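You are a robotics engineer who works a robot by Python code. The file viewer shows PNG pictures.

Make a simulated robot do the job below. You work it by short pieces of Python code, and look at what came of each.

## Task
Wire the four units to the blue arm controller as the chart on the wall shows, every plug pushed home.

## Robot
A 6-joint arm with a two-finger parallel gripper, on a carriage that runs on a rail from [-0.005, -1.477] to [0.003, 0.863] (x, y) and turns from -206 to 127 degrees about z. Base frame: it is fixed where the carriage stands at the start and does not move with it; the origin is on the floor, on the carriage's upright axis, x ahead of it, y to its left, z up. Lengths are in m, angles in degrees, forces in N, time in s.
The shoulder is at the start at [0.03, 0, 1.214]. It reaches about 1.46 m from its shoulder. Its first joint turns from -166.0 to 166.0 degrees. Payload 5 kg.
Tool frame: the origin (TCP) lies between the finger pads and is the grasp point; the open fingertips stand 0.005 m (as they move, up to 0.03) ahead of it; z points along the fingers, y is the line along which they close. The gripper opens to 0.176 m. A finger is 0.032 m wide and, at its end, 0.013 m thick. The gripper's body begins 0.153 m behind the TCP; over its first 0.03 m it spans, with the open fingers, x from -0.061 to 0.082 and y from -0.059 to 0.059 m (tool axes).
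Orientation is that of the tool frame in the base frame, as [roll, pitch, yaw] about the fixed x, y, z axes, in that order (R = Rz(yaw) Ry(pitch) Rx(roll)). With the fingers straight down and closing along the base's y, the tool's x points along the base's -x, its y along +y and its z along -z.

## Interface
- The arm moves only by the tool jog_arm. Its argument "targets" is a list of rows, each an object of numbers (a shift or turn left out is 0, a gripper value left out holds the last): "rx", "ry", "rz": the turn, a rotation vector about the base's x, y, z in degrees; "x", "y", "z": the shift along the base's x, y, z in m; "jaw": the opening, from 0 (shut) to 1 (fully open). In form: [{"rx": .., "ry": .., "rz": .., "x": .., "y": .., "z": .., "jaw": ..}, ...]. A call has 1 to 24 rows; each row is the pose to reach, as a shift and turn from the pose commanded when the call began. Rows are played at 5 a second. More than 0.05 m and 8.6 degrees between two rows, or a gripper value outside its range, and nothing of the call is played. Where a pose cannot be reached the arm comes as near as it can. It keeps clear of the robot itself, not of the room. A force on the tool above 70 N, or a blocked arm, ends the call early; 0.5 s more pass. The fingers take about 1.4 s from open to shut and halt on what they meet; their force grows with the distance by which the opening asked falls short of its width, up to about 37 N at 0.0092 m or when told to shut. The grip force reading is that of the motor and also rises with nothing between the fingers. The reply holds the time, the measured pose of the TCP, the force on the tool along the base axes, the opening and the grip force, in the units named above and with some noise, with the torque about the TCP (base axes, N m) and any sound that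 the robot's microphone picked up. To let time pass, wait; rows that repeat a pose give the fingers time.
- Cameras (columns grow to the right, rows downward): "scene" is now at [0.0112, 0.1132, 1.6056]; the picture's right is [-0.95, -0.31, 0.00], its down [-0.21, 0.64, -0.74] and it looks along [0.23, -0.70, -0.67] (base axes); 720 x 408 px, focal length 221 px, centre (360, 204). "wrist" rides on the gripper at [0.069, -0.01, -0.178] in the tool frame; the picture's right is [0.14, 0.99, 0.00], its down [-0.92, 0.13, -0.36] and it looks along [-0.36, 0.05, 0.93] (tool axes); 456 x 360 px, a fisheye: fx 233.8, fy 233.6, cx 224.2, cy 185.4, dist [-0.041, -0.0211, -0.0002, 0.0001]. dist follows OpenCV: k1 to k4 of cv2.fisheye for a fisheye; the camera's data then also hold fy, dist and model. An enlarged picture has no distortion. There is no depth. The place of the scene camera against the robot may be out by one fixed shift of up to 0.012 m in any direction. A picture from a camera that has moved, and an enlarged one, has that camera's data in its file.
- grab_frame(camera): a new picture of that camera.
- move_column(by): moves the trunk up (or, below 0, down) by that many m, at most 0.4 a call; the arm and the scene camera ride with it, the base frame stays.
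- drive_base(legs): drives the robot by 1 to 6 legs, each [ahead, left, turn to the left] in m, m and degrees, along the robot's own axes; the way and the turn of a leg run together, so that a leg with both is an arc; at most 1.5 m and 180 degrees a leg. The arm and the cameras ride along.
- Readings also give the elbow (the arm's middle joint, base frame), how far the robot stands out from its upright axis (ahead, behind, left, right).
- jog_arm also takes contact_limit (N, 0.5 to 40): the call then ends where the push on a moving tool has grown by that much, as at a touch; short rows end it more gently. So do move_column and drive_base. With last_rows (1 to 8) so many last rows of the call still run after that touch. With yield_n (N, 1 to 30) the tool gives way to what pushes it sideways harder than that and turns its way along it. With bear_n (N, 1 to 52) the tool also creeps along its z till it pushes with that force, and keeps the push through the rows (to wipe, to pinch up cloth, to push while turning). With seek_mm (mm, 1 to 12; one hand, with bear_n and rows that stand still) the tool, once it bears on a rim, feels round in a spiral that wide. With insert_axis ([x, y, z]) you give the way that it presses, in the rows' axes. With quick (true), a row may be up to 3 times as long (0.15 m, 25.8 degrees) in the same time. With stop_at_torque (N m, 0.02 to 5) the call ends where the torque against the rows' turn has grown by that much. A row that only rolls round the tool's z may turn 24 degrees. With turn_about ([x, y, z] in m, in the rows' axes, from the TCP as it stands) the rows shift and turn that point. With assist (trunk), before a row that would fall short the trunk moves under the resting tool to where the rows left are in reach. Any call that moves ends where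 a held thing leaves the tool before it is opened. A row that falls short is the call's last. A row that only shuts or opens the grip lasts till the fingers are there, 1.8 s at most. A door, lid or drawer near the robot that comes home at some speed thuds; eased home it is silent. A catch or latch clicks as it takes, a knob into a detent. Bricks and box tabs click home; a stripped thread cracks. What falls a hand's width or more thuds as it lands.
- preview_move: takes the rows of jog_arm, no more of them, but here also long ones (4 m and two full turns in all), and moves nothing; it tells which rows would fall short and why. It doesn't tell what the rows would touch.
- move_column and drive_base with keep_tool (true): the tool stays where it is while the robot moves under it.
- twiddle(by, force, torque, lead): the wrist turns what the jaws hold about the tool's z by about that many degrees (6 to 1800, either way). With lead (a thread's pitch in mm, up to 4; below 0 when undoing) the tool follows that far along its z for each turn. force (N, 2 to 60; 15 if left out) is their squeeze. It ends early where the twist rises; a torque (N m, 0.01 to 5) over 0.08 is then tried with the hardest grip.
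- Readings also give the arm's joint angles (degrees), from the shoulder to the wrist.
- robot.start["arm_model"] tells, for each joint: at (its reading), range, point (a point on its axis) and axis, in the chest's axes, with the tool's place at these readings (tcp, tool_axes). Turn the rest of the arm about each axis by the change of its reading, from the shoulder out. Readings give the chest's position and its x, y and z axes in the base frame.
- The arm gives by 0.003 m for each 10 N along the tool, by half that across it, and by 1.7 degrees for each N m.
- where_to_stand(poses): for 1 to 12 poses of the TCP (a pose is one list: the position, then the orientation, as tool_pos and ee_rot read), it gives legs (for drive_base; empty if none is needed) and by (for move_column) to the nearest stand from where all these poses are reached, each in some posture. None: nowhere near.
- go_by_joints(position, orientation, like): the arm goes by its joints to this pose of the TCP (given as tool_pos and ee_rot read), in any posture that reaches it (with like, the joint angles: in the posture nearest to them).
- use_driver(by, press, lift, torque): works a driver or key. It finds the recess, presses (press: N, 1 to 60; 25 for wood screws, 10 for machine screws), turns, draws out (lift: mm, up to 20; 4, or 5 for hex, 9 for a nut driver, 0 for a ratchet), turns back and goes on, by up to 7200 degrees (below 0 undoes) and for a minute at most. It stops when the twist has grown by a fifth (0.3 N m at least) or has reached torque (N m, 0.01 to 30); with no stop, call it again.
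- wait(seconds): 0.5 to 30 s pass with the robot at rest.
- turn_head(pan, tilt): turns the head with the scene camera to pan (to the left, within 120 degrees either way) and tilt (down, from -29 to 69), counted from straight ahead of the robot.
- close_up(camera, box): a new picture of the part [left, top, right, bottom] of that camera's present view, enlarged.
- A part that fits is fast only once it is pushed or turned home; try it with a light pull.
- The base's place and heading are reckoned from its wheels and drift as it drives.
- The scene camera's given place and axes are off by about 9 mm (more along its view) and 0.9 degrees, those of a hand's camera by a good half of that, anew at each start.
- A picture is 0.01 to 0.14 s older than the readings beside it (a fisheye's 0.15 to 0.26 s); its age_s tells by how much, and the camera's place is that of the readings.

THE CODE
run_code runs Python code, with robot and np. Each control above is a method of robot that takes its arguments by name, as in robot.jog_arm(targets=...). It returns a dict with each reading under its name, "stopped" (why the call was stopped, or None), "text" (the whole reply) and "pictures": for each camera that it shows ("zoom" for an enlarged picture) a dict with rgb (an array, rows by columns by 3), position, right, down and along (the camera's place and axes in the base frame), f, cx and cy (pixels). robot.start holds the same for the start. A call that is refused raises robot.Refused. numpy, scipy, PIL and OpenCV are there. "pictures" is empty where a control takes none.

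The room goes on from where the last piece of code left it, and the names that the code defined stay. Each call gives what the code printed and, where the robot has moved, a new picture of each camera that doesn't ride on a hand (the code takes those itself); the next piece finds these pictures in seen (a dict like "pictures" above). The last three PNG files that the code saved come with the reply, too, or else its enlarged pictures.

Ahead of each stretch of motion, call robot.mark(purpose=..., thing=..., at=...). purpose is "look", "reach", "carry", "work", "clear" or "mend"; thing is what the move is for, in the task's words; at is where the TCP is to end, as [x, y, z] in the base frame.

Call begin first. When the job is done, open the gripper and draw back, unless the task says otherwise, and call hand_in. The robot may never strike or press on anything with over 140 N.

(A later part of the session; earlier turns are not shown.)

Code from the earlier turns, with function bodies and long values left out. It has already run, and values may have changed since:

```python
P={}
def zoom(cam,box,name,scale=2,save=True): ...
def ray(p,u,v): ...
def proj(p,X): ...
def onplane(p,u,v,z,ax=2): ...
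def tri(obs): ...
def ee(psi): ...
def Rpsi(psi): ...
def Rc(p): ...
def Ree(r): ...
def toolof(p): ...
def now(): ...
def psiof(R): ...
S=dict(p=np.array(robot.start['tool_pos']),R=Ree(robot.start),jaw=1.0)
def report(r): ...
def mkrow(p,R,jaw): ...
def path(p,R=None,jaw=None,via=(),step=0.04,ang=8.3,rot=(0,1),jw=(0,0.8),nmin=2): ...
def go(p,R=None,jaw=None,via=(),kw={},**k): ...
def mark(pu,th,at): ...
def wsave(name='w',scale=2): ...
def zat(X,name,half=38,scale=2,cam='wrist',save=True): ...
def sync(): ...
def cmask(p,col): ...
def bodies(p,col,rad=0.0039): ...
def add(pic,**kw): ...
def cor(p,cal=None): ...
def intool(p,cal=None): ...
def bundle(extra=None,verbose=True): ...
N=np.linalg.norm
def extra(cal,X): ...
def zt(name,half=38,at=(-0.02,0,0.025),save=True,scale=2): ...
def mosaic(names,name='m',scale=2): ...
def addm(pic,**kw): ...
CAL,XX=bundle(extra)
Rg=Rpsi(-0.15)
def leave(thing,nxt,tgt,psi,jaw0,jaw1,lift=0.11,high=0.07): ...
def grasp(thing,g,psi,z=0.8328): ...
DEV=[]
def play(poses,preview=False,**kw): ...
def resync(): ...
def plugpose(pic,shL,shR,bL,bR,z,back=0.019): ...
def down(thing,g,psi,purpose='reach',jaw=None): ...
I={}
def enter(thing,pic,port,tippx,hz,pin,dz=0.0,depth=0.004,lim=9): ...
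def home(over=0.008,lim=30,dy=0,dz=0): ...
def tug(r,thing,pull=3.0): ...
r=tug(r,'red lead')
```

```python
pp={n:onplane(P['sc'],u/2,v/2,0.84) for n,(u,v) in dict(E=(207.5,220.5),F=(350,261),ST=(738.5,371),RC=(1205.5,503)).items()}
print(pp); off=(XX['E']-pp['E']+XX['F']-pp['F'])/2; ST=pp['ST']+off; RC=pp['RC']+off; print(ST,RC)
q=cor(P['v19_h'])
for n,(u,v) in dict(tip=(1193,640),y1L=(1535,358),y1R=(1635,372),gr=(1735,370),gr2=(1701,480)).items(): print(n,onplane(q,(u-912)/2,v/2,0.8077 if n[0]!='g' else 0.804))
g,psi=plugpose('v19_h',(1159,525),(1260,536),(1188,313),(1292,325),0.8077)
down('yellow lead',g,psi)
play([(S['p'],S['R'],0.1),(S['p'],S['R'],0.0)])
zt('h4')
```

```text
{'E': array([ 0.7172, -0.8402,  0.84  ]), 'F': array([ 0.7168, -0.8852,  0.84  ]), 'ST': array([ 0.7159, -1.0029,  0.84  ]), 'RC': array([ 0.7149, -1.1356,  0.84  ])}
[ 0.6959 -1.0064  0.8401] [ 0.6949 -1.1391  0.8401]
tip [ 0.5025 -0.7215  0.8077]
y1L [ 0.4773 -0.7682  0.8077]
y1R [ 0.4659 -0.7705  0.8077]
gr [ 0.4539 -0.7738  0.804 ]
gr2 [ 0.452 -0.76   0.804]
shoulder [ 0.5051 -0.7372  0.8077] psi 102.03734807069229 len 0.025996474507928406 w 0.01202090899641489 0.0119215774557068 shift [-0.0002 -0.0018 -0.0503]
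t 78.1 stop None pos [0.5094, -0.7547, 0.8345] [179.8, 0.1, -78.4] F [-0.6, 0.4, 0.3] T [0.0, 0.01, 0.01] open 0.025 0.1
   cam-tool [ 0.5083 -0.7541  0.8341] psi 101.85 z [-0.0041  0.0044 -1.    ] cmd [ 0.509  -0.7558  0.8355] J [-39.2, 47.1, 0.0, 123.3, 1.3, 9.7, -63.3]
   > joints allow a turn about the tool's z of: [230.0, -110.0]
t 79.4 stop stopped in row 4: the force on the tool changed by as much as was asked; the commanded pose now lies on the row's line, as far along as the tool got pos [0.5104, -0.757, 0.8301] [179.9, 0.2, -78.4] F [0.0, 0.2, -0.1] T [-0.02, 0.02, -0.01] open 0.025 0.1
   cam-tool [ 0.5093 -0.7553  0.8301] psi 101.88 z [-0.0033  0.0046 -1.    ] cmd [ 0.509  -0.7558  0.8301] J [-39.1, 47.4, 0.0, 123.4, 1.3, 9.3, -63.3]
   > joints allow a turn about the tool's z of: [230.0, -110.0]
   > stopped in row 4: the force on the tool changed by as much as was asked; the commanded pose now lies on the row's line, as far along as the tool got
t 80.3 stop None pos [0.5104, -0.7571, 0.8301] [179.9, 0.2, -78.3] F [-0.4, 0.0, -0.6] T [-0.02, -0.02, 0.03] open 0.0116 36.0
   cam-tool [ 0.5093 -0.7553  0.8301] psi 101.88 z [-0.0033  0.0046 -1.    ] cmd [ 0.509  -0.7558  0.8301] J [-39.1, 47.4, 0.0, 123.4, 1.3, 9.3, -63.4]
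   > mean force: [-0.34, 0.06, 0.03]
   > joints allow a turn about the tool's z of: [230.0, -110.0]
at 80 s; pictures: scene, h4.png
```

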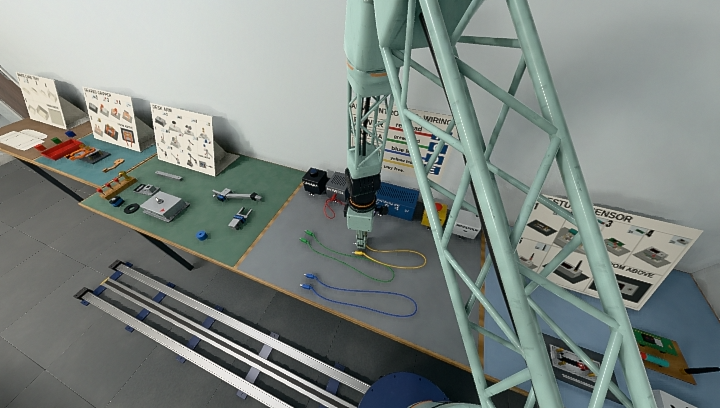

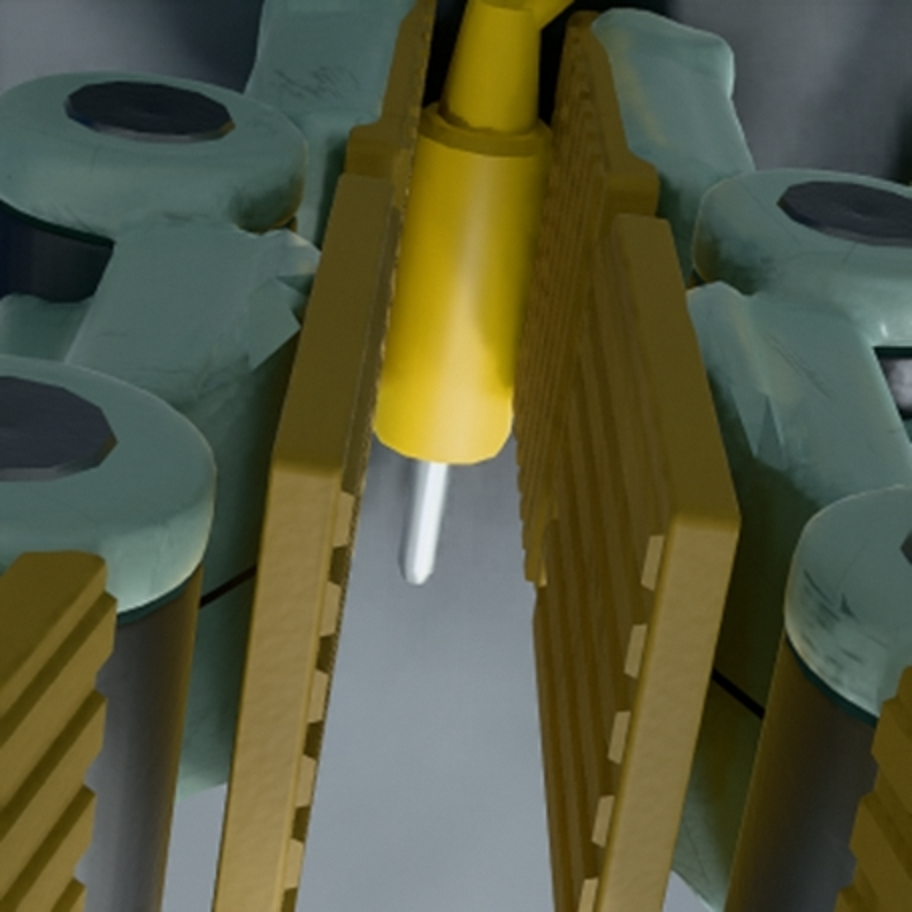

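```python
hz=0.0236
tip=onplane(intool(P['h4']),417/2,583/2,hz); print(tip,onplane(intool(P['h4']),443/2,437/2,hz))
def carry(thing,tgt,via,rot=(0.04,0.88)):
    mark('carry',thing,tgt); p0=S['p'].copy()
    q0=[(p0+[0,0,dz],S['R'],0) for dz in (0.002,0.006,0.012)]
    S['p']=q0[-1][0]; q=q0+path(tgt,Rg,via=[S['p']+[0,0,0.06],*via,tgt+[-0.05,0,0]],rot=rot); S['p']=p0
    for part in ([q] if len(q)<=24 else [q[:3],q[3:]] if len(q)<=27 else [q[:-20],q[-20:]]):
        r=play(part)
        if r['stopped']: break
    return r
tgt=np.array([ST[0]+tip[0]-0.008,ST[1],0.8632])
carry('yellow lead',tgt,[tgt+[-0.09,0.02,0.03]])
zt('v20_h',half=22,at=(-0.03,0,0.025),save=False); zt('h4c',save=False); mosaic(['h4c','v20_h']); wsave('v20')
```

```text
[-0.0342 -0.0003  0.0236] [-0.0204 -0.      0.0236]
t 84.4 stop None pos [0.6551, -1.0051, 0.8646] [-179.9, 0.0, 179.7] F [0.6, -0.8, 0.1] T [-0.01, -0.06, 0.0] open 0.0121 36.5
   cam-tool [ 0.6543 -1.0054  0.8652] psi -0.09 z [ 0.0048  0.0002 -1.    ] cmd [ 0.6537 -1.0064  0.8632] J [-13.0, 44.8, 0.0, 121.4, 0.0, 13.8, 13.8]
   > joints allow a turn about the tool's z of: [160.0, -180.0]
at 84 s; pictures: scene, m.png, v20.png
```

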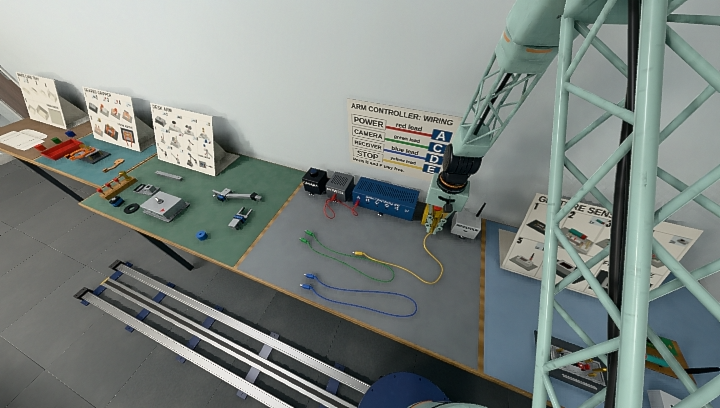

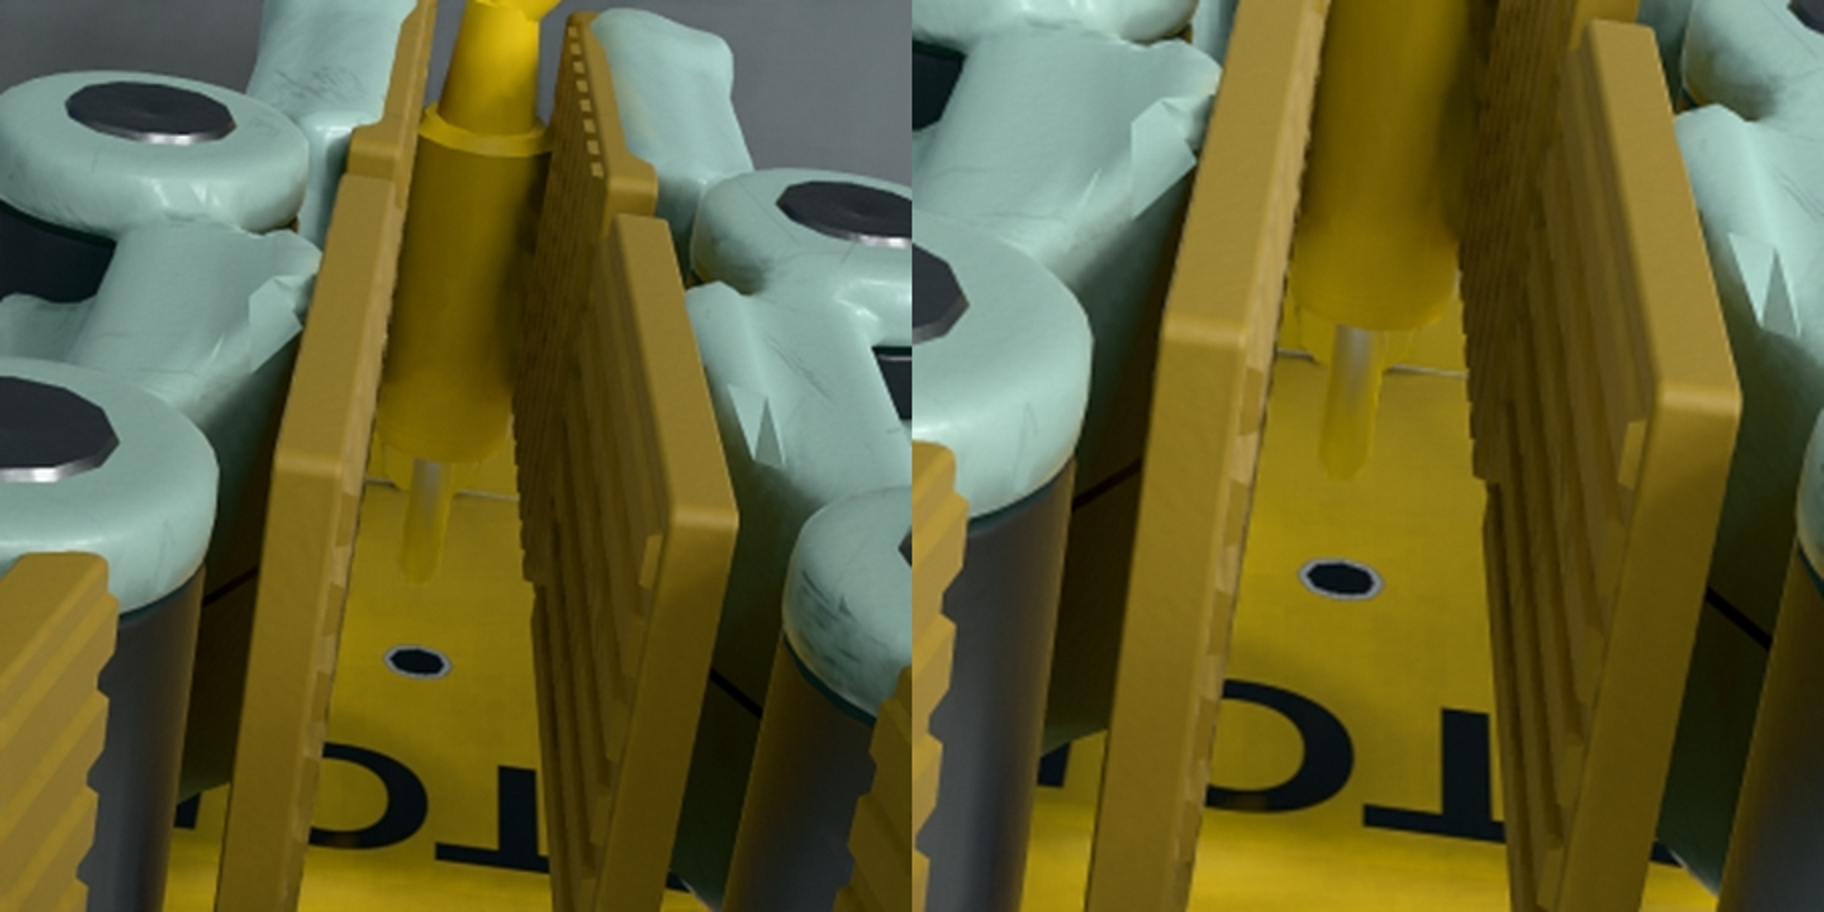

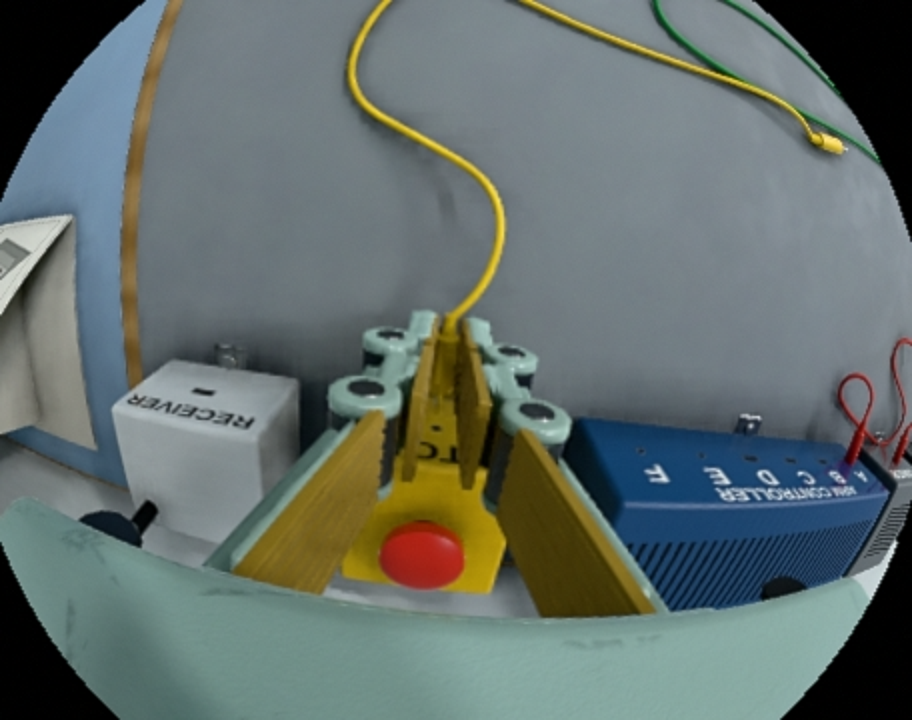

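```python
zat([0.696,-1.139,0.83],'v20_RC',half=30,save=False); zat([0.697,-0.83,0.83],'v20_F',half=50,save=False)
r=enter('yellow lead','v20_h',(1341.5,579.5),(1340,480),hz,0.0138,dz=-0.0008,depth=0.005)
zt('v21_h',half=22,at=(-0.03,0,0.025))
```

```text
port [-0.0418  0.0008  0.0236] tip [-0.0342 -0.0003  0.0236] gap 0.0075751363199347 dy 0.0011398051725173153
t 85.9 stop None pos [0.6635, -1.0048, 0.8639] [-180.0, -0.3, 179.7] F [-7.8, 1.4, 2.5] T [-0.01, 0.12, 0.04] open 0.0121 37.0
   cam-tool [ 0.6641 -1.0038  0.8637] psi -0.15 z [-0.0025  0.0003 -1.    ] cmd [ 0.6663 -1.0053  0.8624] J [-12.9, 45.2, 0.0, 119.9, 0.3, 15.1, 13.5]
   > joints allow a turn about the tool's z of: [160.0, -180.0]
at 86 s; pictures: scene, v21_h.png
```

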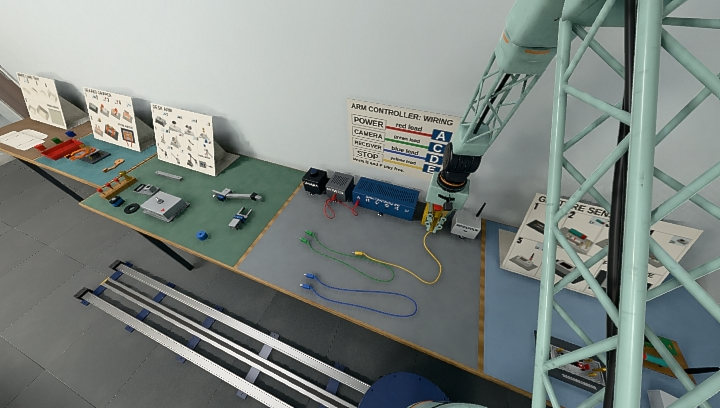

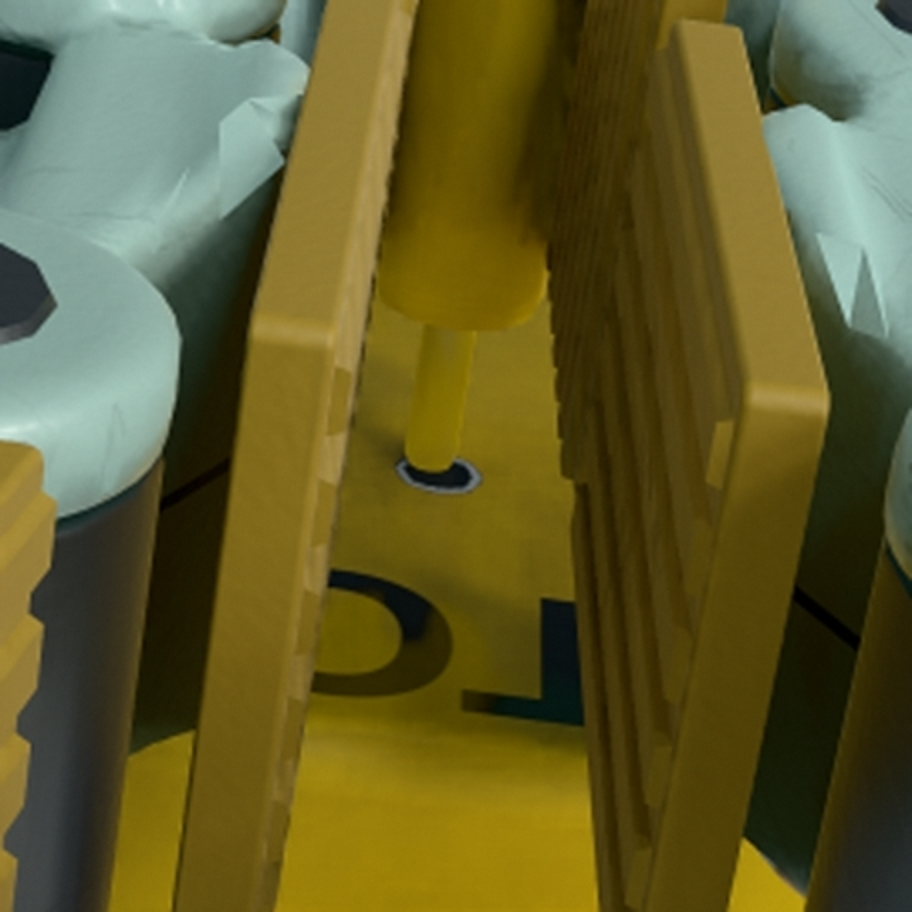

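```python
def redo(thing,back,dy,dz,depth=0.006,lim=9):
    p0=S['p'].copy(); I['face']=I['face']+[0,dy,dz]; I['home']=I['home']+[0,dy,dz]; mark('work',thing,I['home'])
    L=I['face'][0]+depth-p0[0]+back; n=int(np.ceil(L/0.002))
    return play([(p0+[-back,0,0],S['R'],0),(p0+[-back,dy,dz],S['R'],0)]+[(p0+[-back+L*i/n,dy,dz],S['R'],0) for i in range(1,n+1)],contact_limit=lim)
r=redo('yellow lead',0.005,0.0006,0.0021,lim=11)
zt('v22_h',half=22,at=(-0.03,0,0.025))
```

```text
t 87.5 stop None pos [0.6663, -1.0035, 0.8652] [-180.0, -0.1, 179.7] F [-3.6, 2.0, -0.3] T [0.05, 0.11, 0.06] open 0.0121 36.9
   cam-tool [ 0.6668 -1.0036  0.8656] psi -0.19 z [ 0.0012 -0.0015 -1.    ] cmd [ 0.6673 -1.0047  0.8645] J [-12.9, 45.2, 0.0, 119.6, 0.2, 15.3, 13.6]
   > joints allow a turn about the tool's z of: [160.0, -180.0]
at 88 s; pictures: scene, v22_h.png
```

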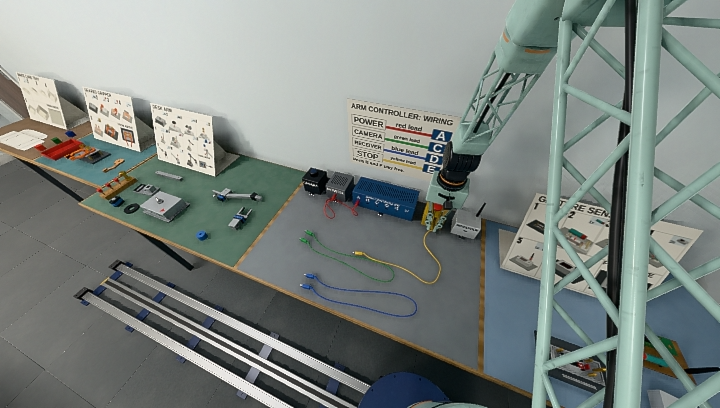

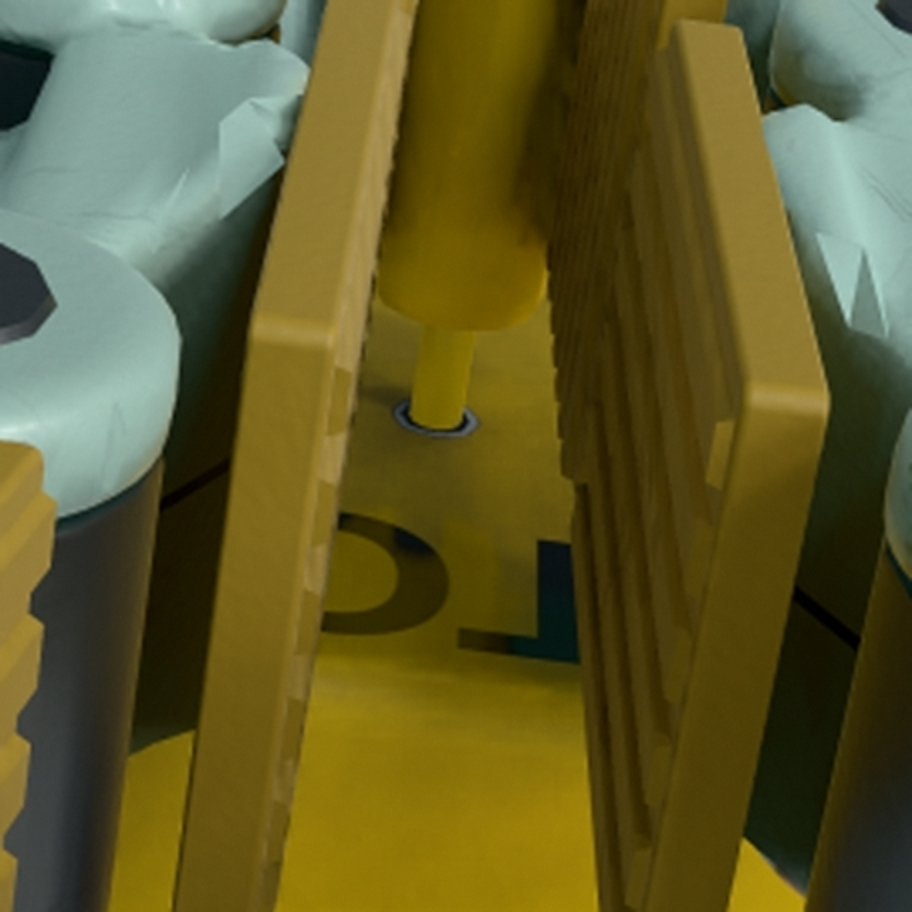

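```python
zat([0.696,-1.139,0.83],'v22_RC',half=30,save=False); zat([0.697,-0.83,0.83],'v22_F',half=50,save=False)
r=home(lim=28)
if 'snap' in r['text']: r=tug(r,'yellow lead')
zt('v23_h',half=22,at=(-0.03,0,0.025))
mosaic(['v22_RC','v22_F'])
zat([0.467,-0.75,0.807],'sc',half=25,cam='scene')
```

```text
t 89.2 stop None pos [0.6756, -1.0054, 0.8651] [179.7, -0.9, 179.9] F [-21.4, 4.3, 0.4] T [0.17, 0.45, 0.08] open 0.0121 36.4
   cam-tool [ 0.6762 -1.0022  0.8663] psi 0.01 z [-0.0122  0.001  -0.9999] cmd [ 0.6831 -1.0047  0.8645] J [-12.5, 45.7, 0.0, 117.8, 1.2, 17.4, 12.1]
   > joints allow a turn about the tool's z of: [160.0, -180.0]
   > heard: snap
t 90.0 stop None pos [0.6763, -1.0041, 0.8647] [179.9, 0.2, 179.8] F [3.0, 2.3, -0.7] T [0.04, -0.06, 0.05] open 0.0121 37.0
   cam-tool [ 0.6762 -1.0034  0.8651] psi -0.10 z [ 0.0086  0.0013 -1.    ] cmd [ 0.6737 -1.0047  0.8645] J [-12.7, 45.4, 0.0, 118.8, 0.0, 15.5, 13.5]
   > joints allow a turn about the tool's z of: [160.0, -180.0]
at 90 s; pictures: scene, v23_h.png, m.png, sc.png
```

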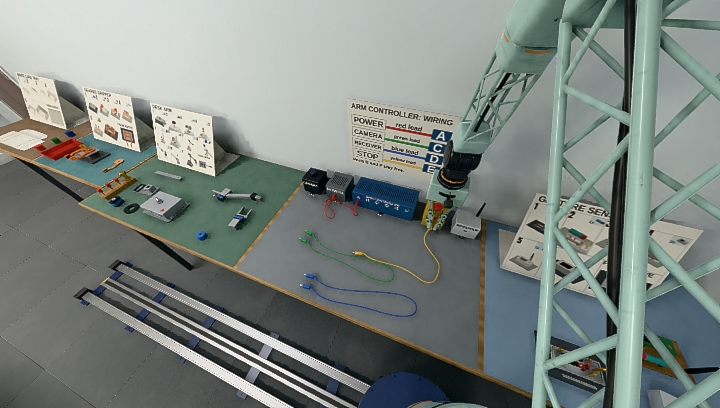

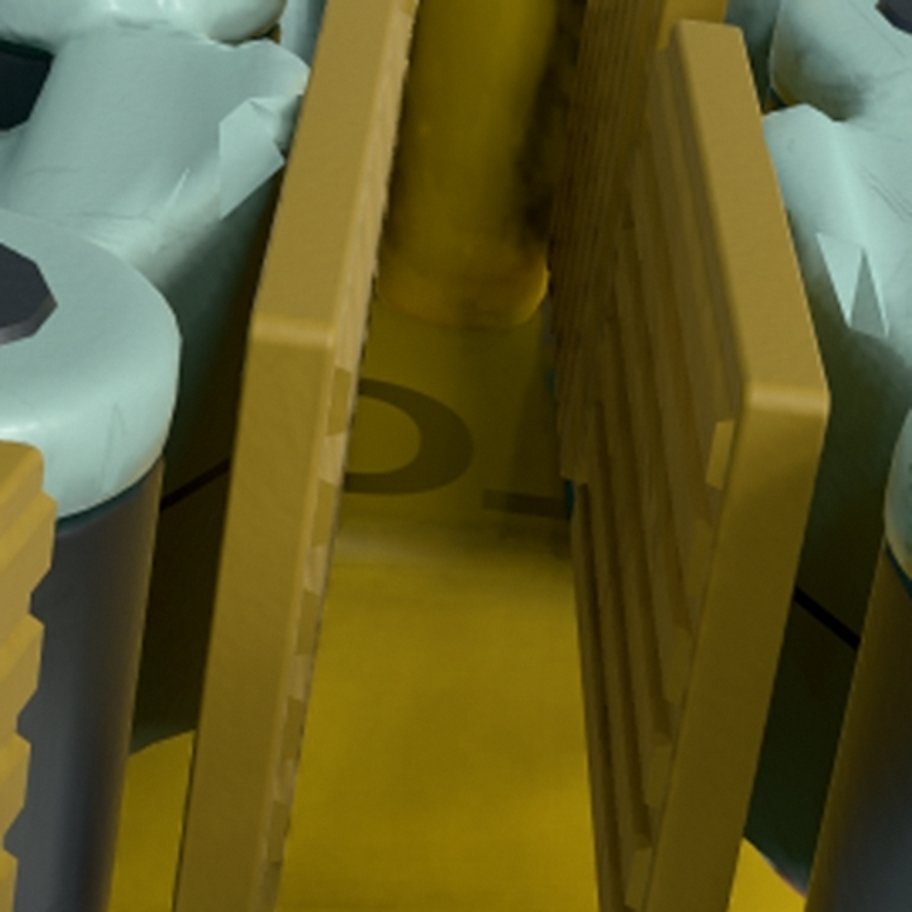

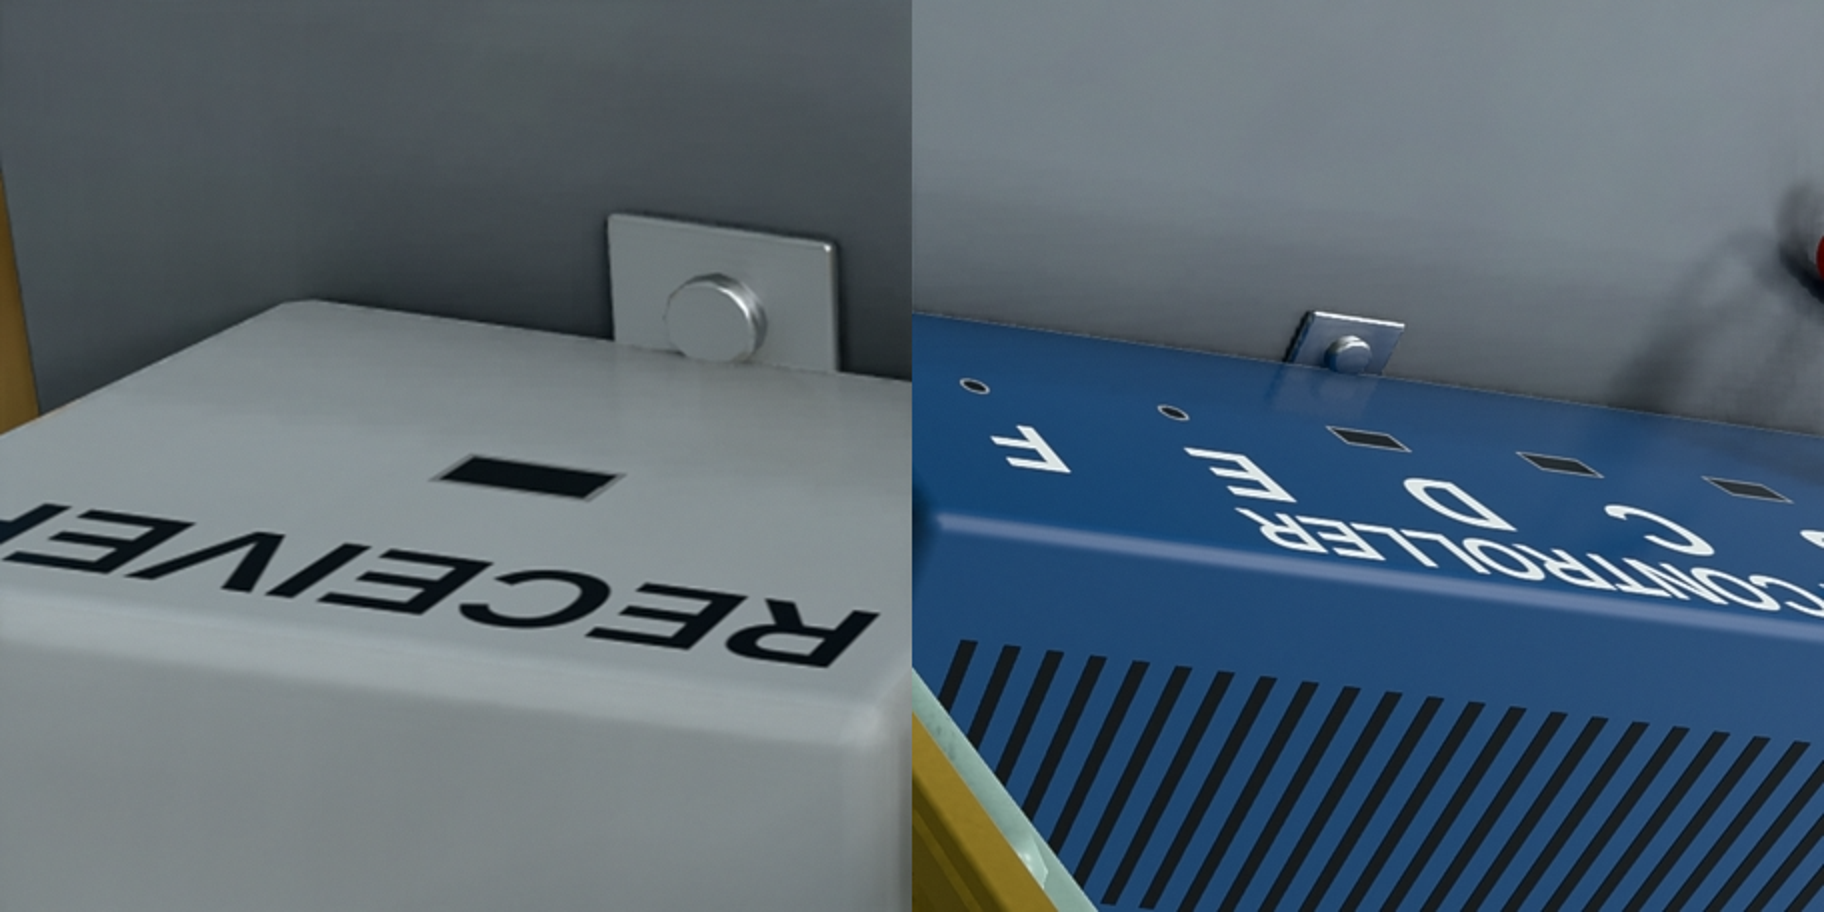

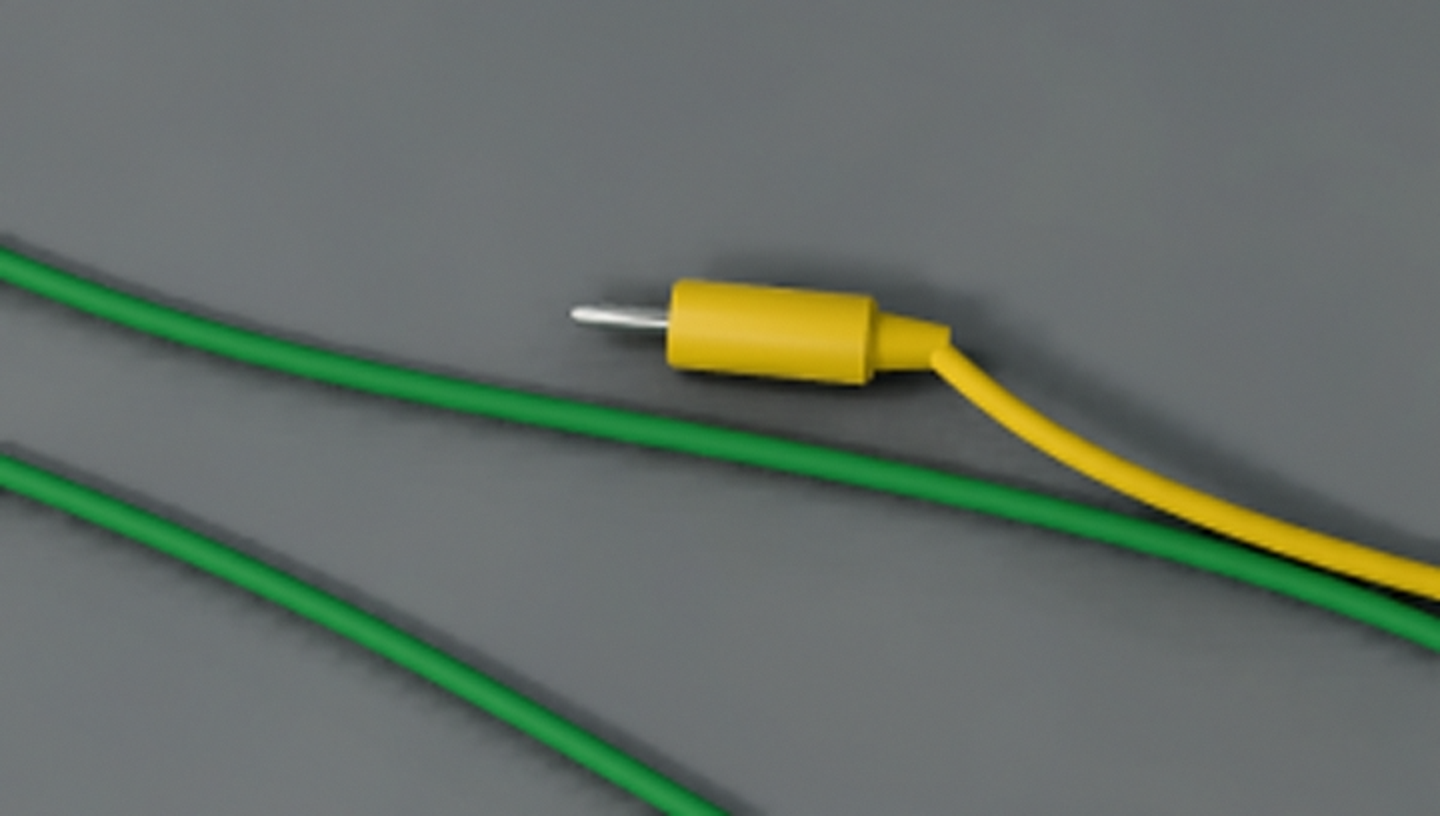

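```python
for pic,n,u,v in [('v22_RC','RC',528,477),('v22_F','F',974.5,386),('v22_F','E',1173,412.5),('v22_F','D',1368,439),('v22_F','C',1560,464.5),('v22_F','B',1748,489.5),('v22_h','ST',436,418)]:
    print(n,onplane(cor(P[pic]),(u%912)/2,v/2,0.8415),onplane(intool(P[pic]),(u%912)/2,v/2,0.0236))
DEV.clear()
leave('yellow lead','yellow lead',[0.4725,-0.7615,0.858],102.2,0.025,0.025,lift=0.09,high=0.06)
zt('v24_h',half=48,at=(-0.005,0.005,0.05),save=False); mosaic(['left','v24_h'])
```

```text
RC [ 0.696  -1.1334  0.8415] [-0.0292 -0.1293  0.0236]
F [ 0.6971 -0.89    0.8415] [-0.0297  0.1136  0.0236]
E [ 0.6973 -0.8463  0.8415] [-0.0297  0.1572  0.0236]
D [ 0.6975 -0.8026  0.8415] [-0.0299  0.2009  0.0236]
C [ 0.6977 -0.7588  0.8415] [-0.0299  0.2447  0.0236]
B [ 0.6978 -0.7152  0.8415] [-0.03    0.2884  0.0236]
ST [ 0.6966 -1.0041  0.8415] [-0.0295 -0.0004  0.0236]
t 91.7 stop None pos [0.6722, -1.0042, 0.8848] [-179.9, 0.0, 179.8] F [-0.5, -0.4, -0.2] T [-0.01, 0.03, -0.03] open 0.0254 0.1
   cam-tool [ 0.6727 -1.0031  0.8856] psi -0.13 z [ 0.0028 -0.0021 -1.    ] cmd [ 0.6717 -1.0047  0.8845] J [-12.8, 43.6, 0.0, 119.0, -0.2, 17.4, 13.8]
   > joints allow a turn about the tool's z of: [160.0, -180.0]
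t 95.3 stop None pos [0.4725, -0.7618, 0.8606] [179.9, -0.2, -77.9] F [-0.1, 0.2, 0.3] T [0.08, 0.01, 0.03] open 0.0254 0.1
   cam-tool [ 0.4725 -0.7609  0.86  ] psi 102.22 z [-0.0014  0.0001 -1.    ] cmd [ 0.4725 -0.7615  0.858 ] J [-41.1, 43.9, 0.0, 127.5, -0.5, 8.8, -59.9]
   > joints allow a turn about the tool's z of: [230.0, -110.0]
at 95 s; pictures: scene, m.png
```

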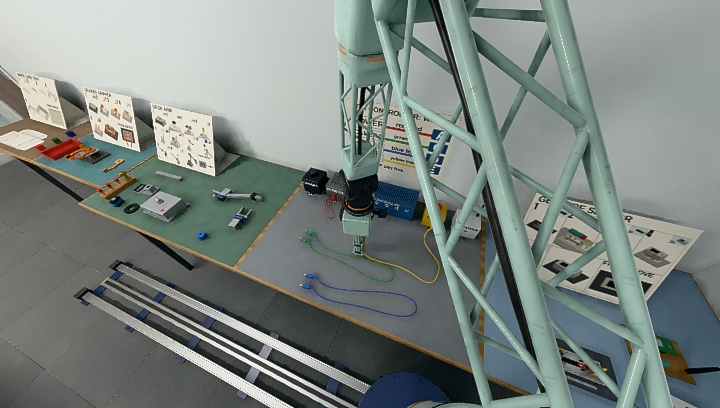

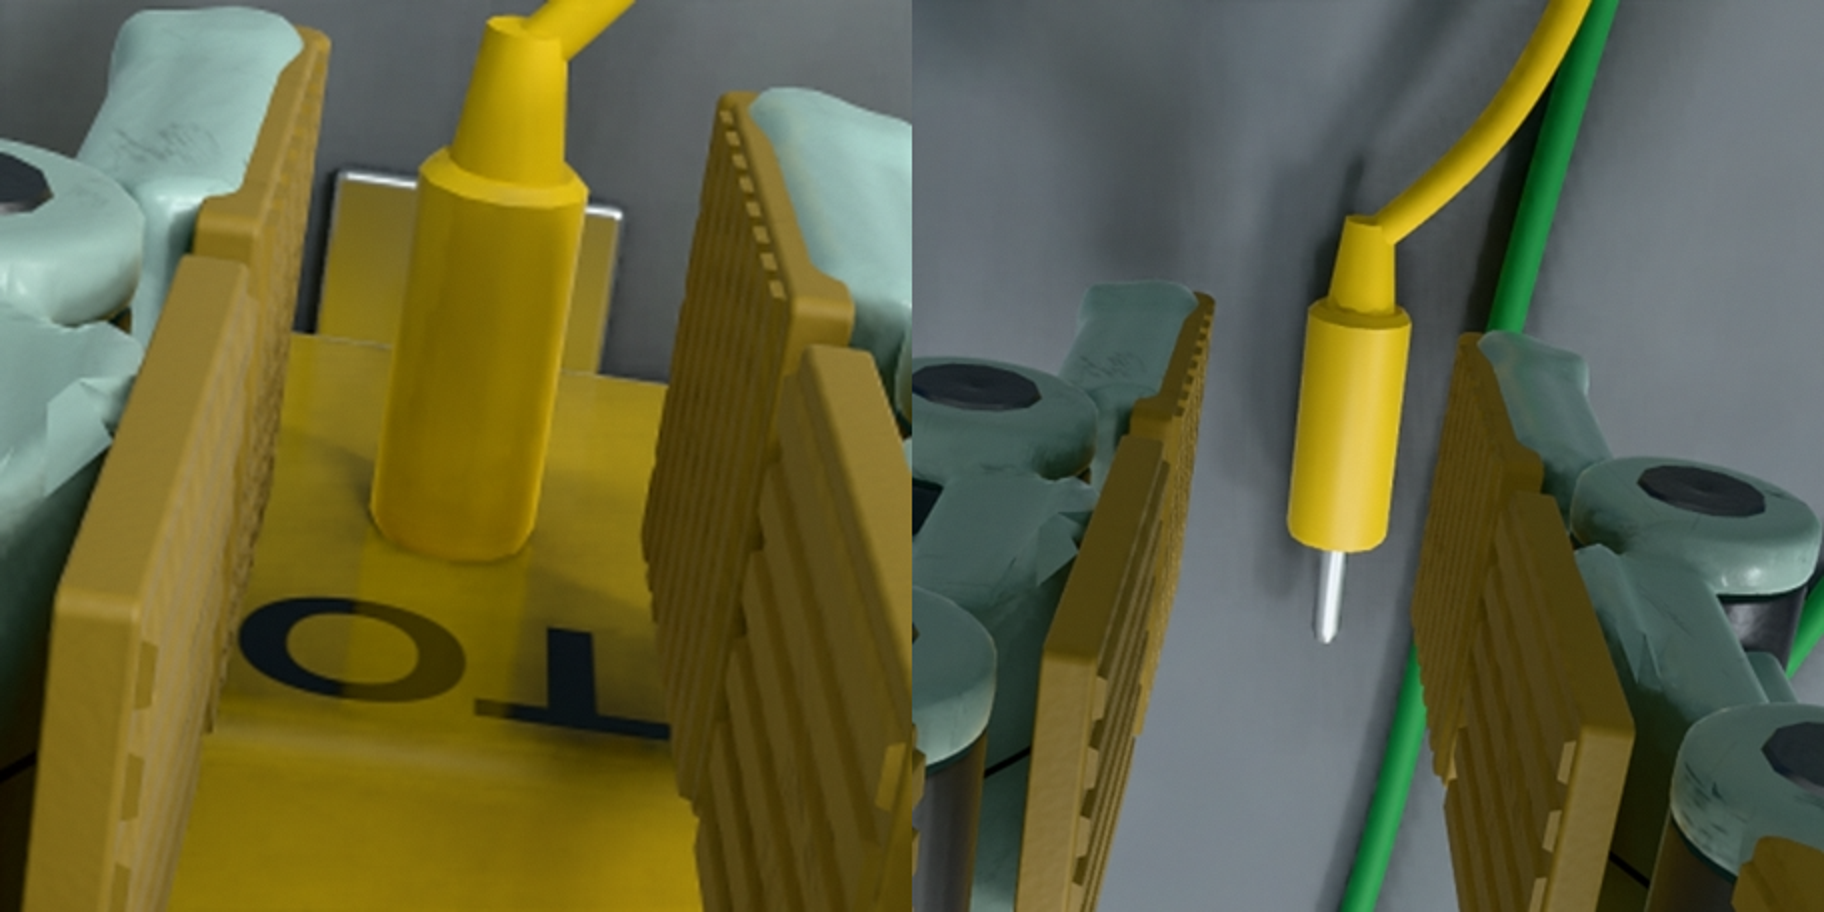

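```python
f=lambda pic,a:onplane(intool(P[pic]),(a[0]%912)/2,a[1]/2,0.0515)
l0=N(f('v19_h',(1193,640))-f('v19_h',(1254,226))); l1=N(f('v24_h',(1325,641))-f('v24_h',(1370,223))); print(l0,l1,'higher by',(l0/l1-1)*0.235)
resync()
g,psi=plugpose('v24_h',(1288,524),(1388,534),(1309,310),(1411,321),0.8068)
side=Rpsi(psi)@np.array([0,-1.,0])   # away from the green cable
for a in [(1500,325),(1412,700)]: c=S['p']+S['R']@onplane(intool(P['v24_h']),(a[0]-912)/2,a[1]/2,S['p'][2]-0.803); print('cable offset',(c-g)@side)
g[2]=0.8362
mark('reach','yellow lead',g+side*0.0155-[0,0,0.006])
q=path(g+side*0.003,Rpsi(psi),via=[g+side*0.003+[0,0,0.012]],step=0.012,rot=(0,0.5))
q+=[(g+side*s,Rpsi(psi),S['jaw']) for s in (0.007,0.011,0.0145,0.0165)]
play(q)
zt('v25_h',half=48,at=(-0.005,0.005,0.03))
```

```text
0.05137637641973474 0.051111071726744915 higher by 0.0012198257783740485
resync [ 0.0004  0.0006  0.0015 -0.1583  0.028  -0.0751]
shoulder [ 0.465  -0.7464  0.8068] psi 105.0576471279041 len 0.02610838703442078 w 0.011924380918332408 0.011713635826603624 shift [-0.0029 -0.0038 -0.0527]
cable offset -0.016446822959475426
cable offset -0.011496642964189828
t 97.0 stop None pos [0.4855, -0.7611, 0.8369] [179.9, -0.1, -75.2] F [-0.2, -0.3, 0.6] T [0.03, -0.05, -0.03] open 0.0254 0.0
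   cam-tool [ 0.4851 -0.76    0.8355] psi 104.97 z [-0.0023 -0.0004 -1.    ] cmd [ 0.4859 -0.7604  0.8362] J [-40.3, 46.4, 0.0, 126.1, -0.2, 7.6, -63.7]
   > joints allow a turn about the tool's z of: [240.0, -110.0]
at 97 s; pictures: scene, v25_h.png
```

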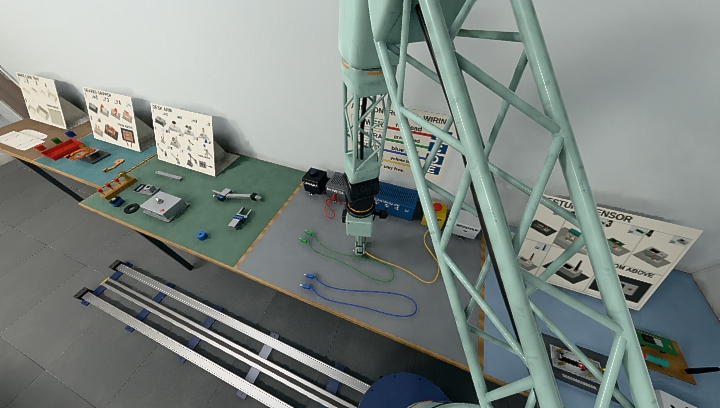

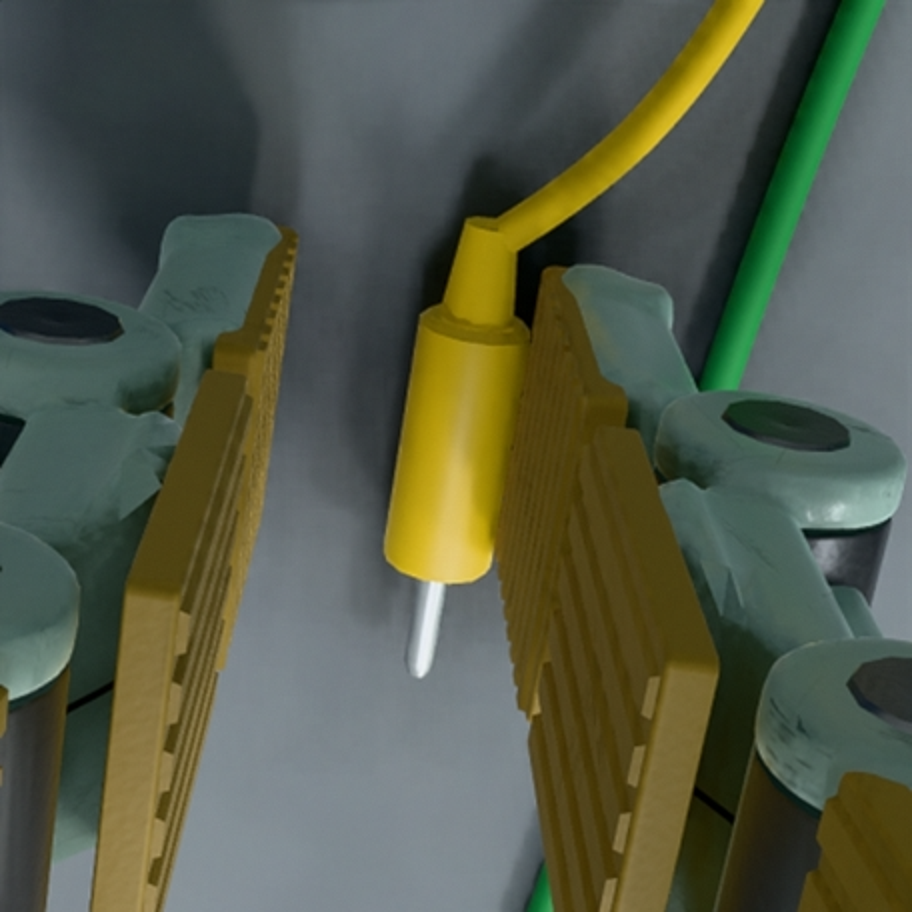

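```python
g=S['p'].copy()
r=play([(g-[0,0,dz],S['R'],S['jaw']) for dz in (0.002,0.004,0.006,0.0075,0.009,0.0105)],contact_limit=3)
if S['p'][2]<0.8315:
    play([(S['p'],S['R'],0.1),(S['p'],S['R'],0.0)])
zt('h5',save=False); mosaic(['h4','h5'])
```

```text
t 98.5 stop stopped in row 4: the force on the tool changed by as much as was asked; the commanded pose now lies on the row's line, as far along as the tool got pos [0.4852, -0.7602, 0.8306] [179.9, -0.1, -75.2] F [0.1, 1.2, -0.3] T [0.0, 0.02, -0.01] open 0.0254 0.1
   cam-tool [ 0.4853 -0.7601  0.8313] psi 104.96 z [ 0.0004  0.0005 -1.    ] cmd [ 0.4859 -0.7604  0.831 ] J [-40.3, 46.9, 0.0, 125.9, -0.4, 7.3, -63.5]
   > joints allow a turn about the tool's z of: [240.0, -110.0]
   > stopped in row 4: the force on the tool changed by as much as was asked; the commanded pose now lies on the row's line, as far along as the tool got
t 99.4 stop None pos [0.4852, -0.7602, 0.8306] [179.9, -0.1, -75.2] F [0.1, -0.1, -0.7] T [-0.01, 0.0, -0.01] open 0.0116 36.4
   cam-tool [ 0.4852 -0.7603  0.8314] psi 104.96 z [ 0.0006  0.0004 -1.    ] cmd [ 0.4859 -0.7604  0.831 ] J [-40.3, 46.9, 0.0, 125.9, -0.4, 7.3, -63.5]
   > mean force: [-0.16, -0.13, 0.43]
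   > joints allow a turn about the tool's z of: [240.0, -110.0]
at 99 s; pictures: scene, m.png
```

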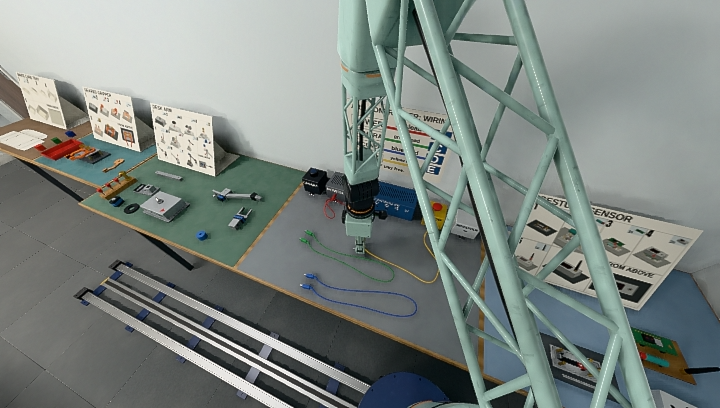

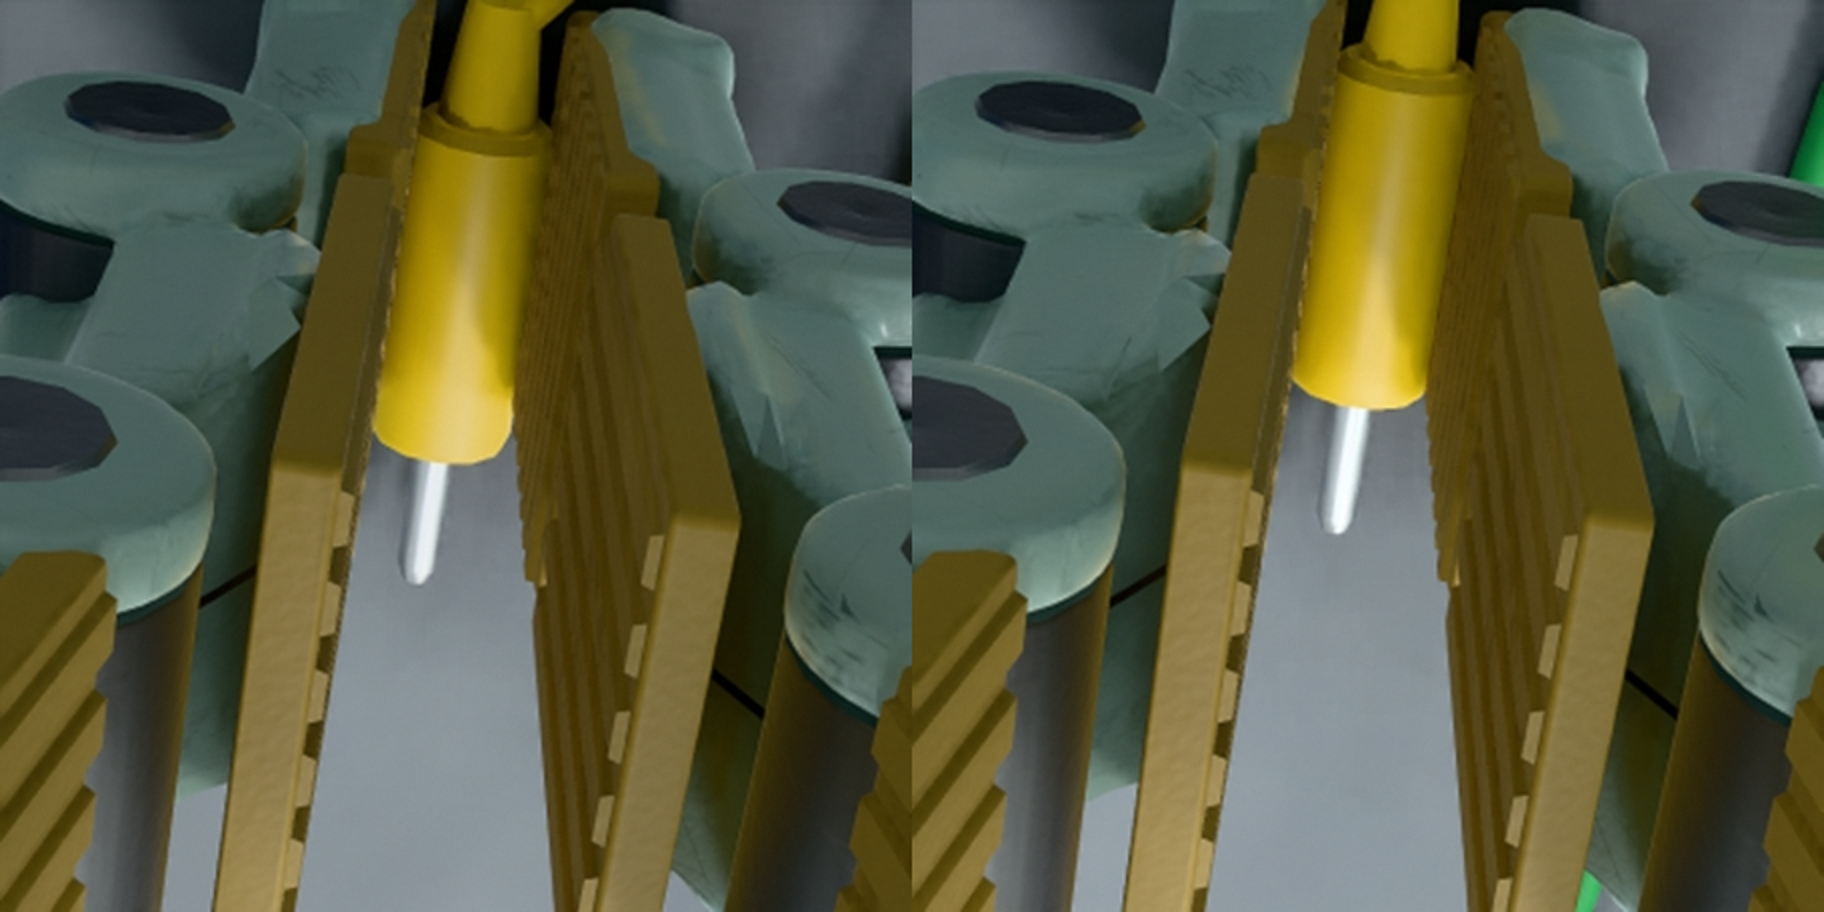

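```python
tip=onplane(intool(P['h5']),(1335-912)/2,533/2,hz); print(tip)
sh=0.0337+tip[0]; p0=S['p'].copy(); p1=p0+S['R']@np.array([sh,0,0])
mark('mend','yellow lead',p1)
play([(p0,S['R'],0.1),((p0+p1)/2+[0,0,0.0007],S['R'],0.1),(p1,S['R'],0.1),(p1,S['R'],0.1),(p1,S['R'],0.0)])
zt('h5',save=False); mosaic(['h4','h5'])
```

```text
[-0.0294 -0.0005  0.0236]
t 101.1 stop None pos [0.4866, -0.7655, 0.8298] [180.0, 0.0, -75.2] F [-1.0, -0.5, -0.1] T [0.02, 0.0, -0.02] open 0.0116 36.4
   cam-tool [ 0.4869 -0.7642  0.8313] psi 104.94 z [-0.0002  0.0012 -1.    ] cmd [ 0.487  -0.7645  0.831 ] J [-39.9, 46.9, 0.0, 126.3, -0.2, 6.9, -64.1]
   > mean force: [0.18, -0.26, 0.03]
   > joints allow a turn about the tool's z of: [240.0, -110.0]
at 101 s; pictures: scene, m.png
```

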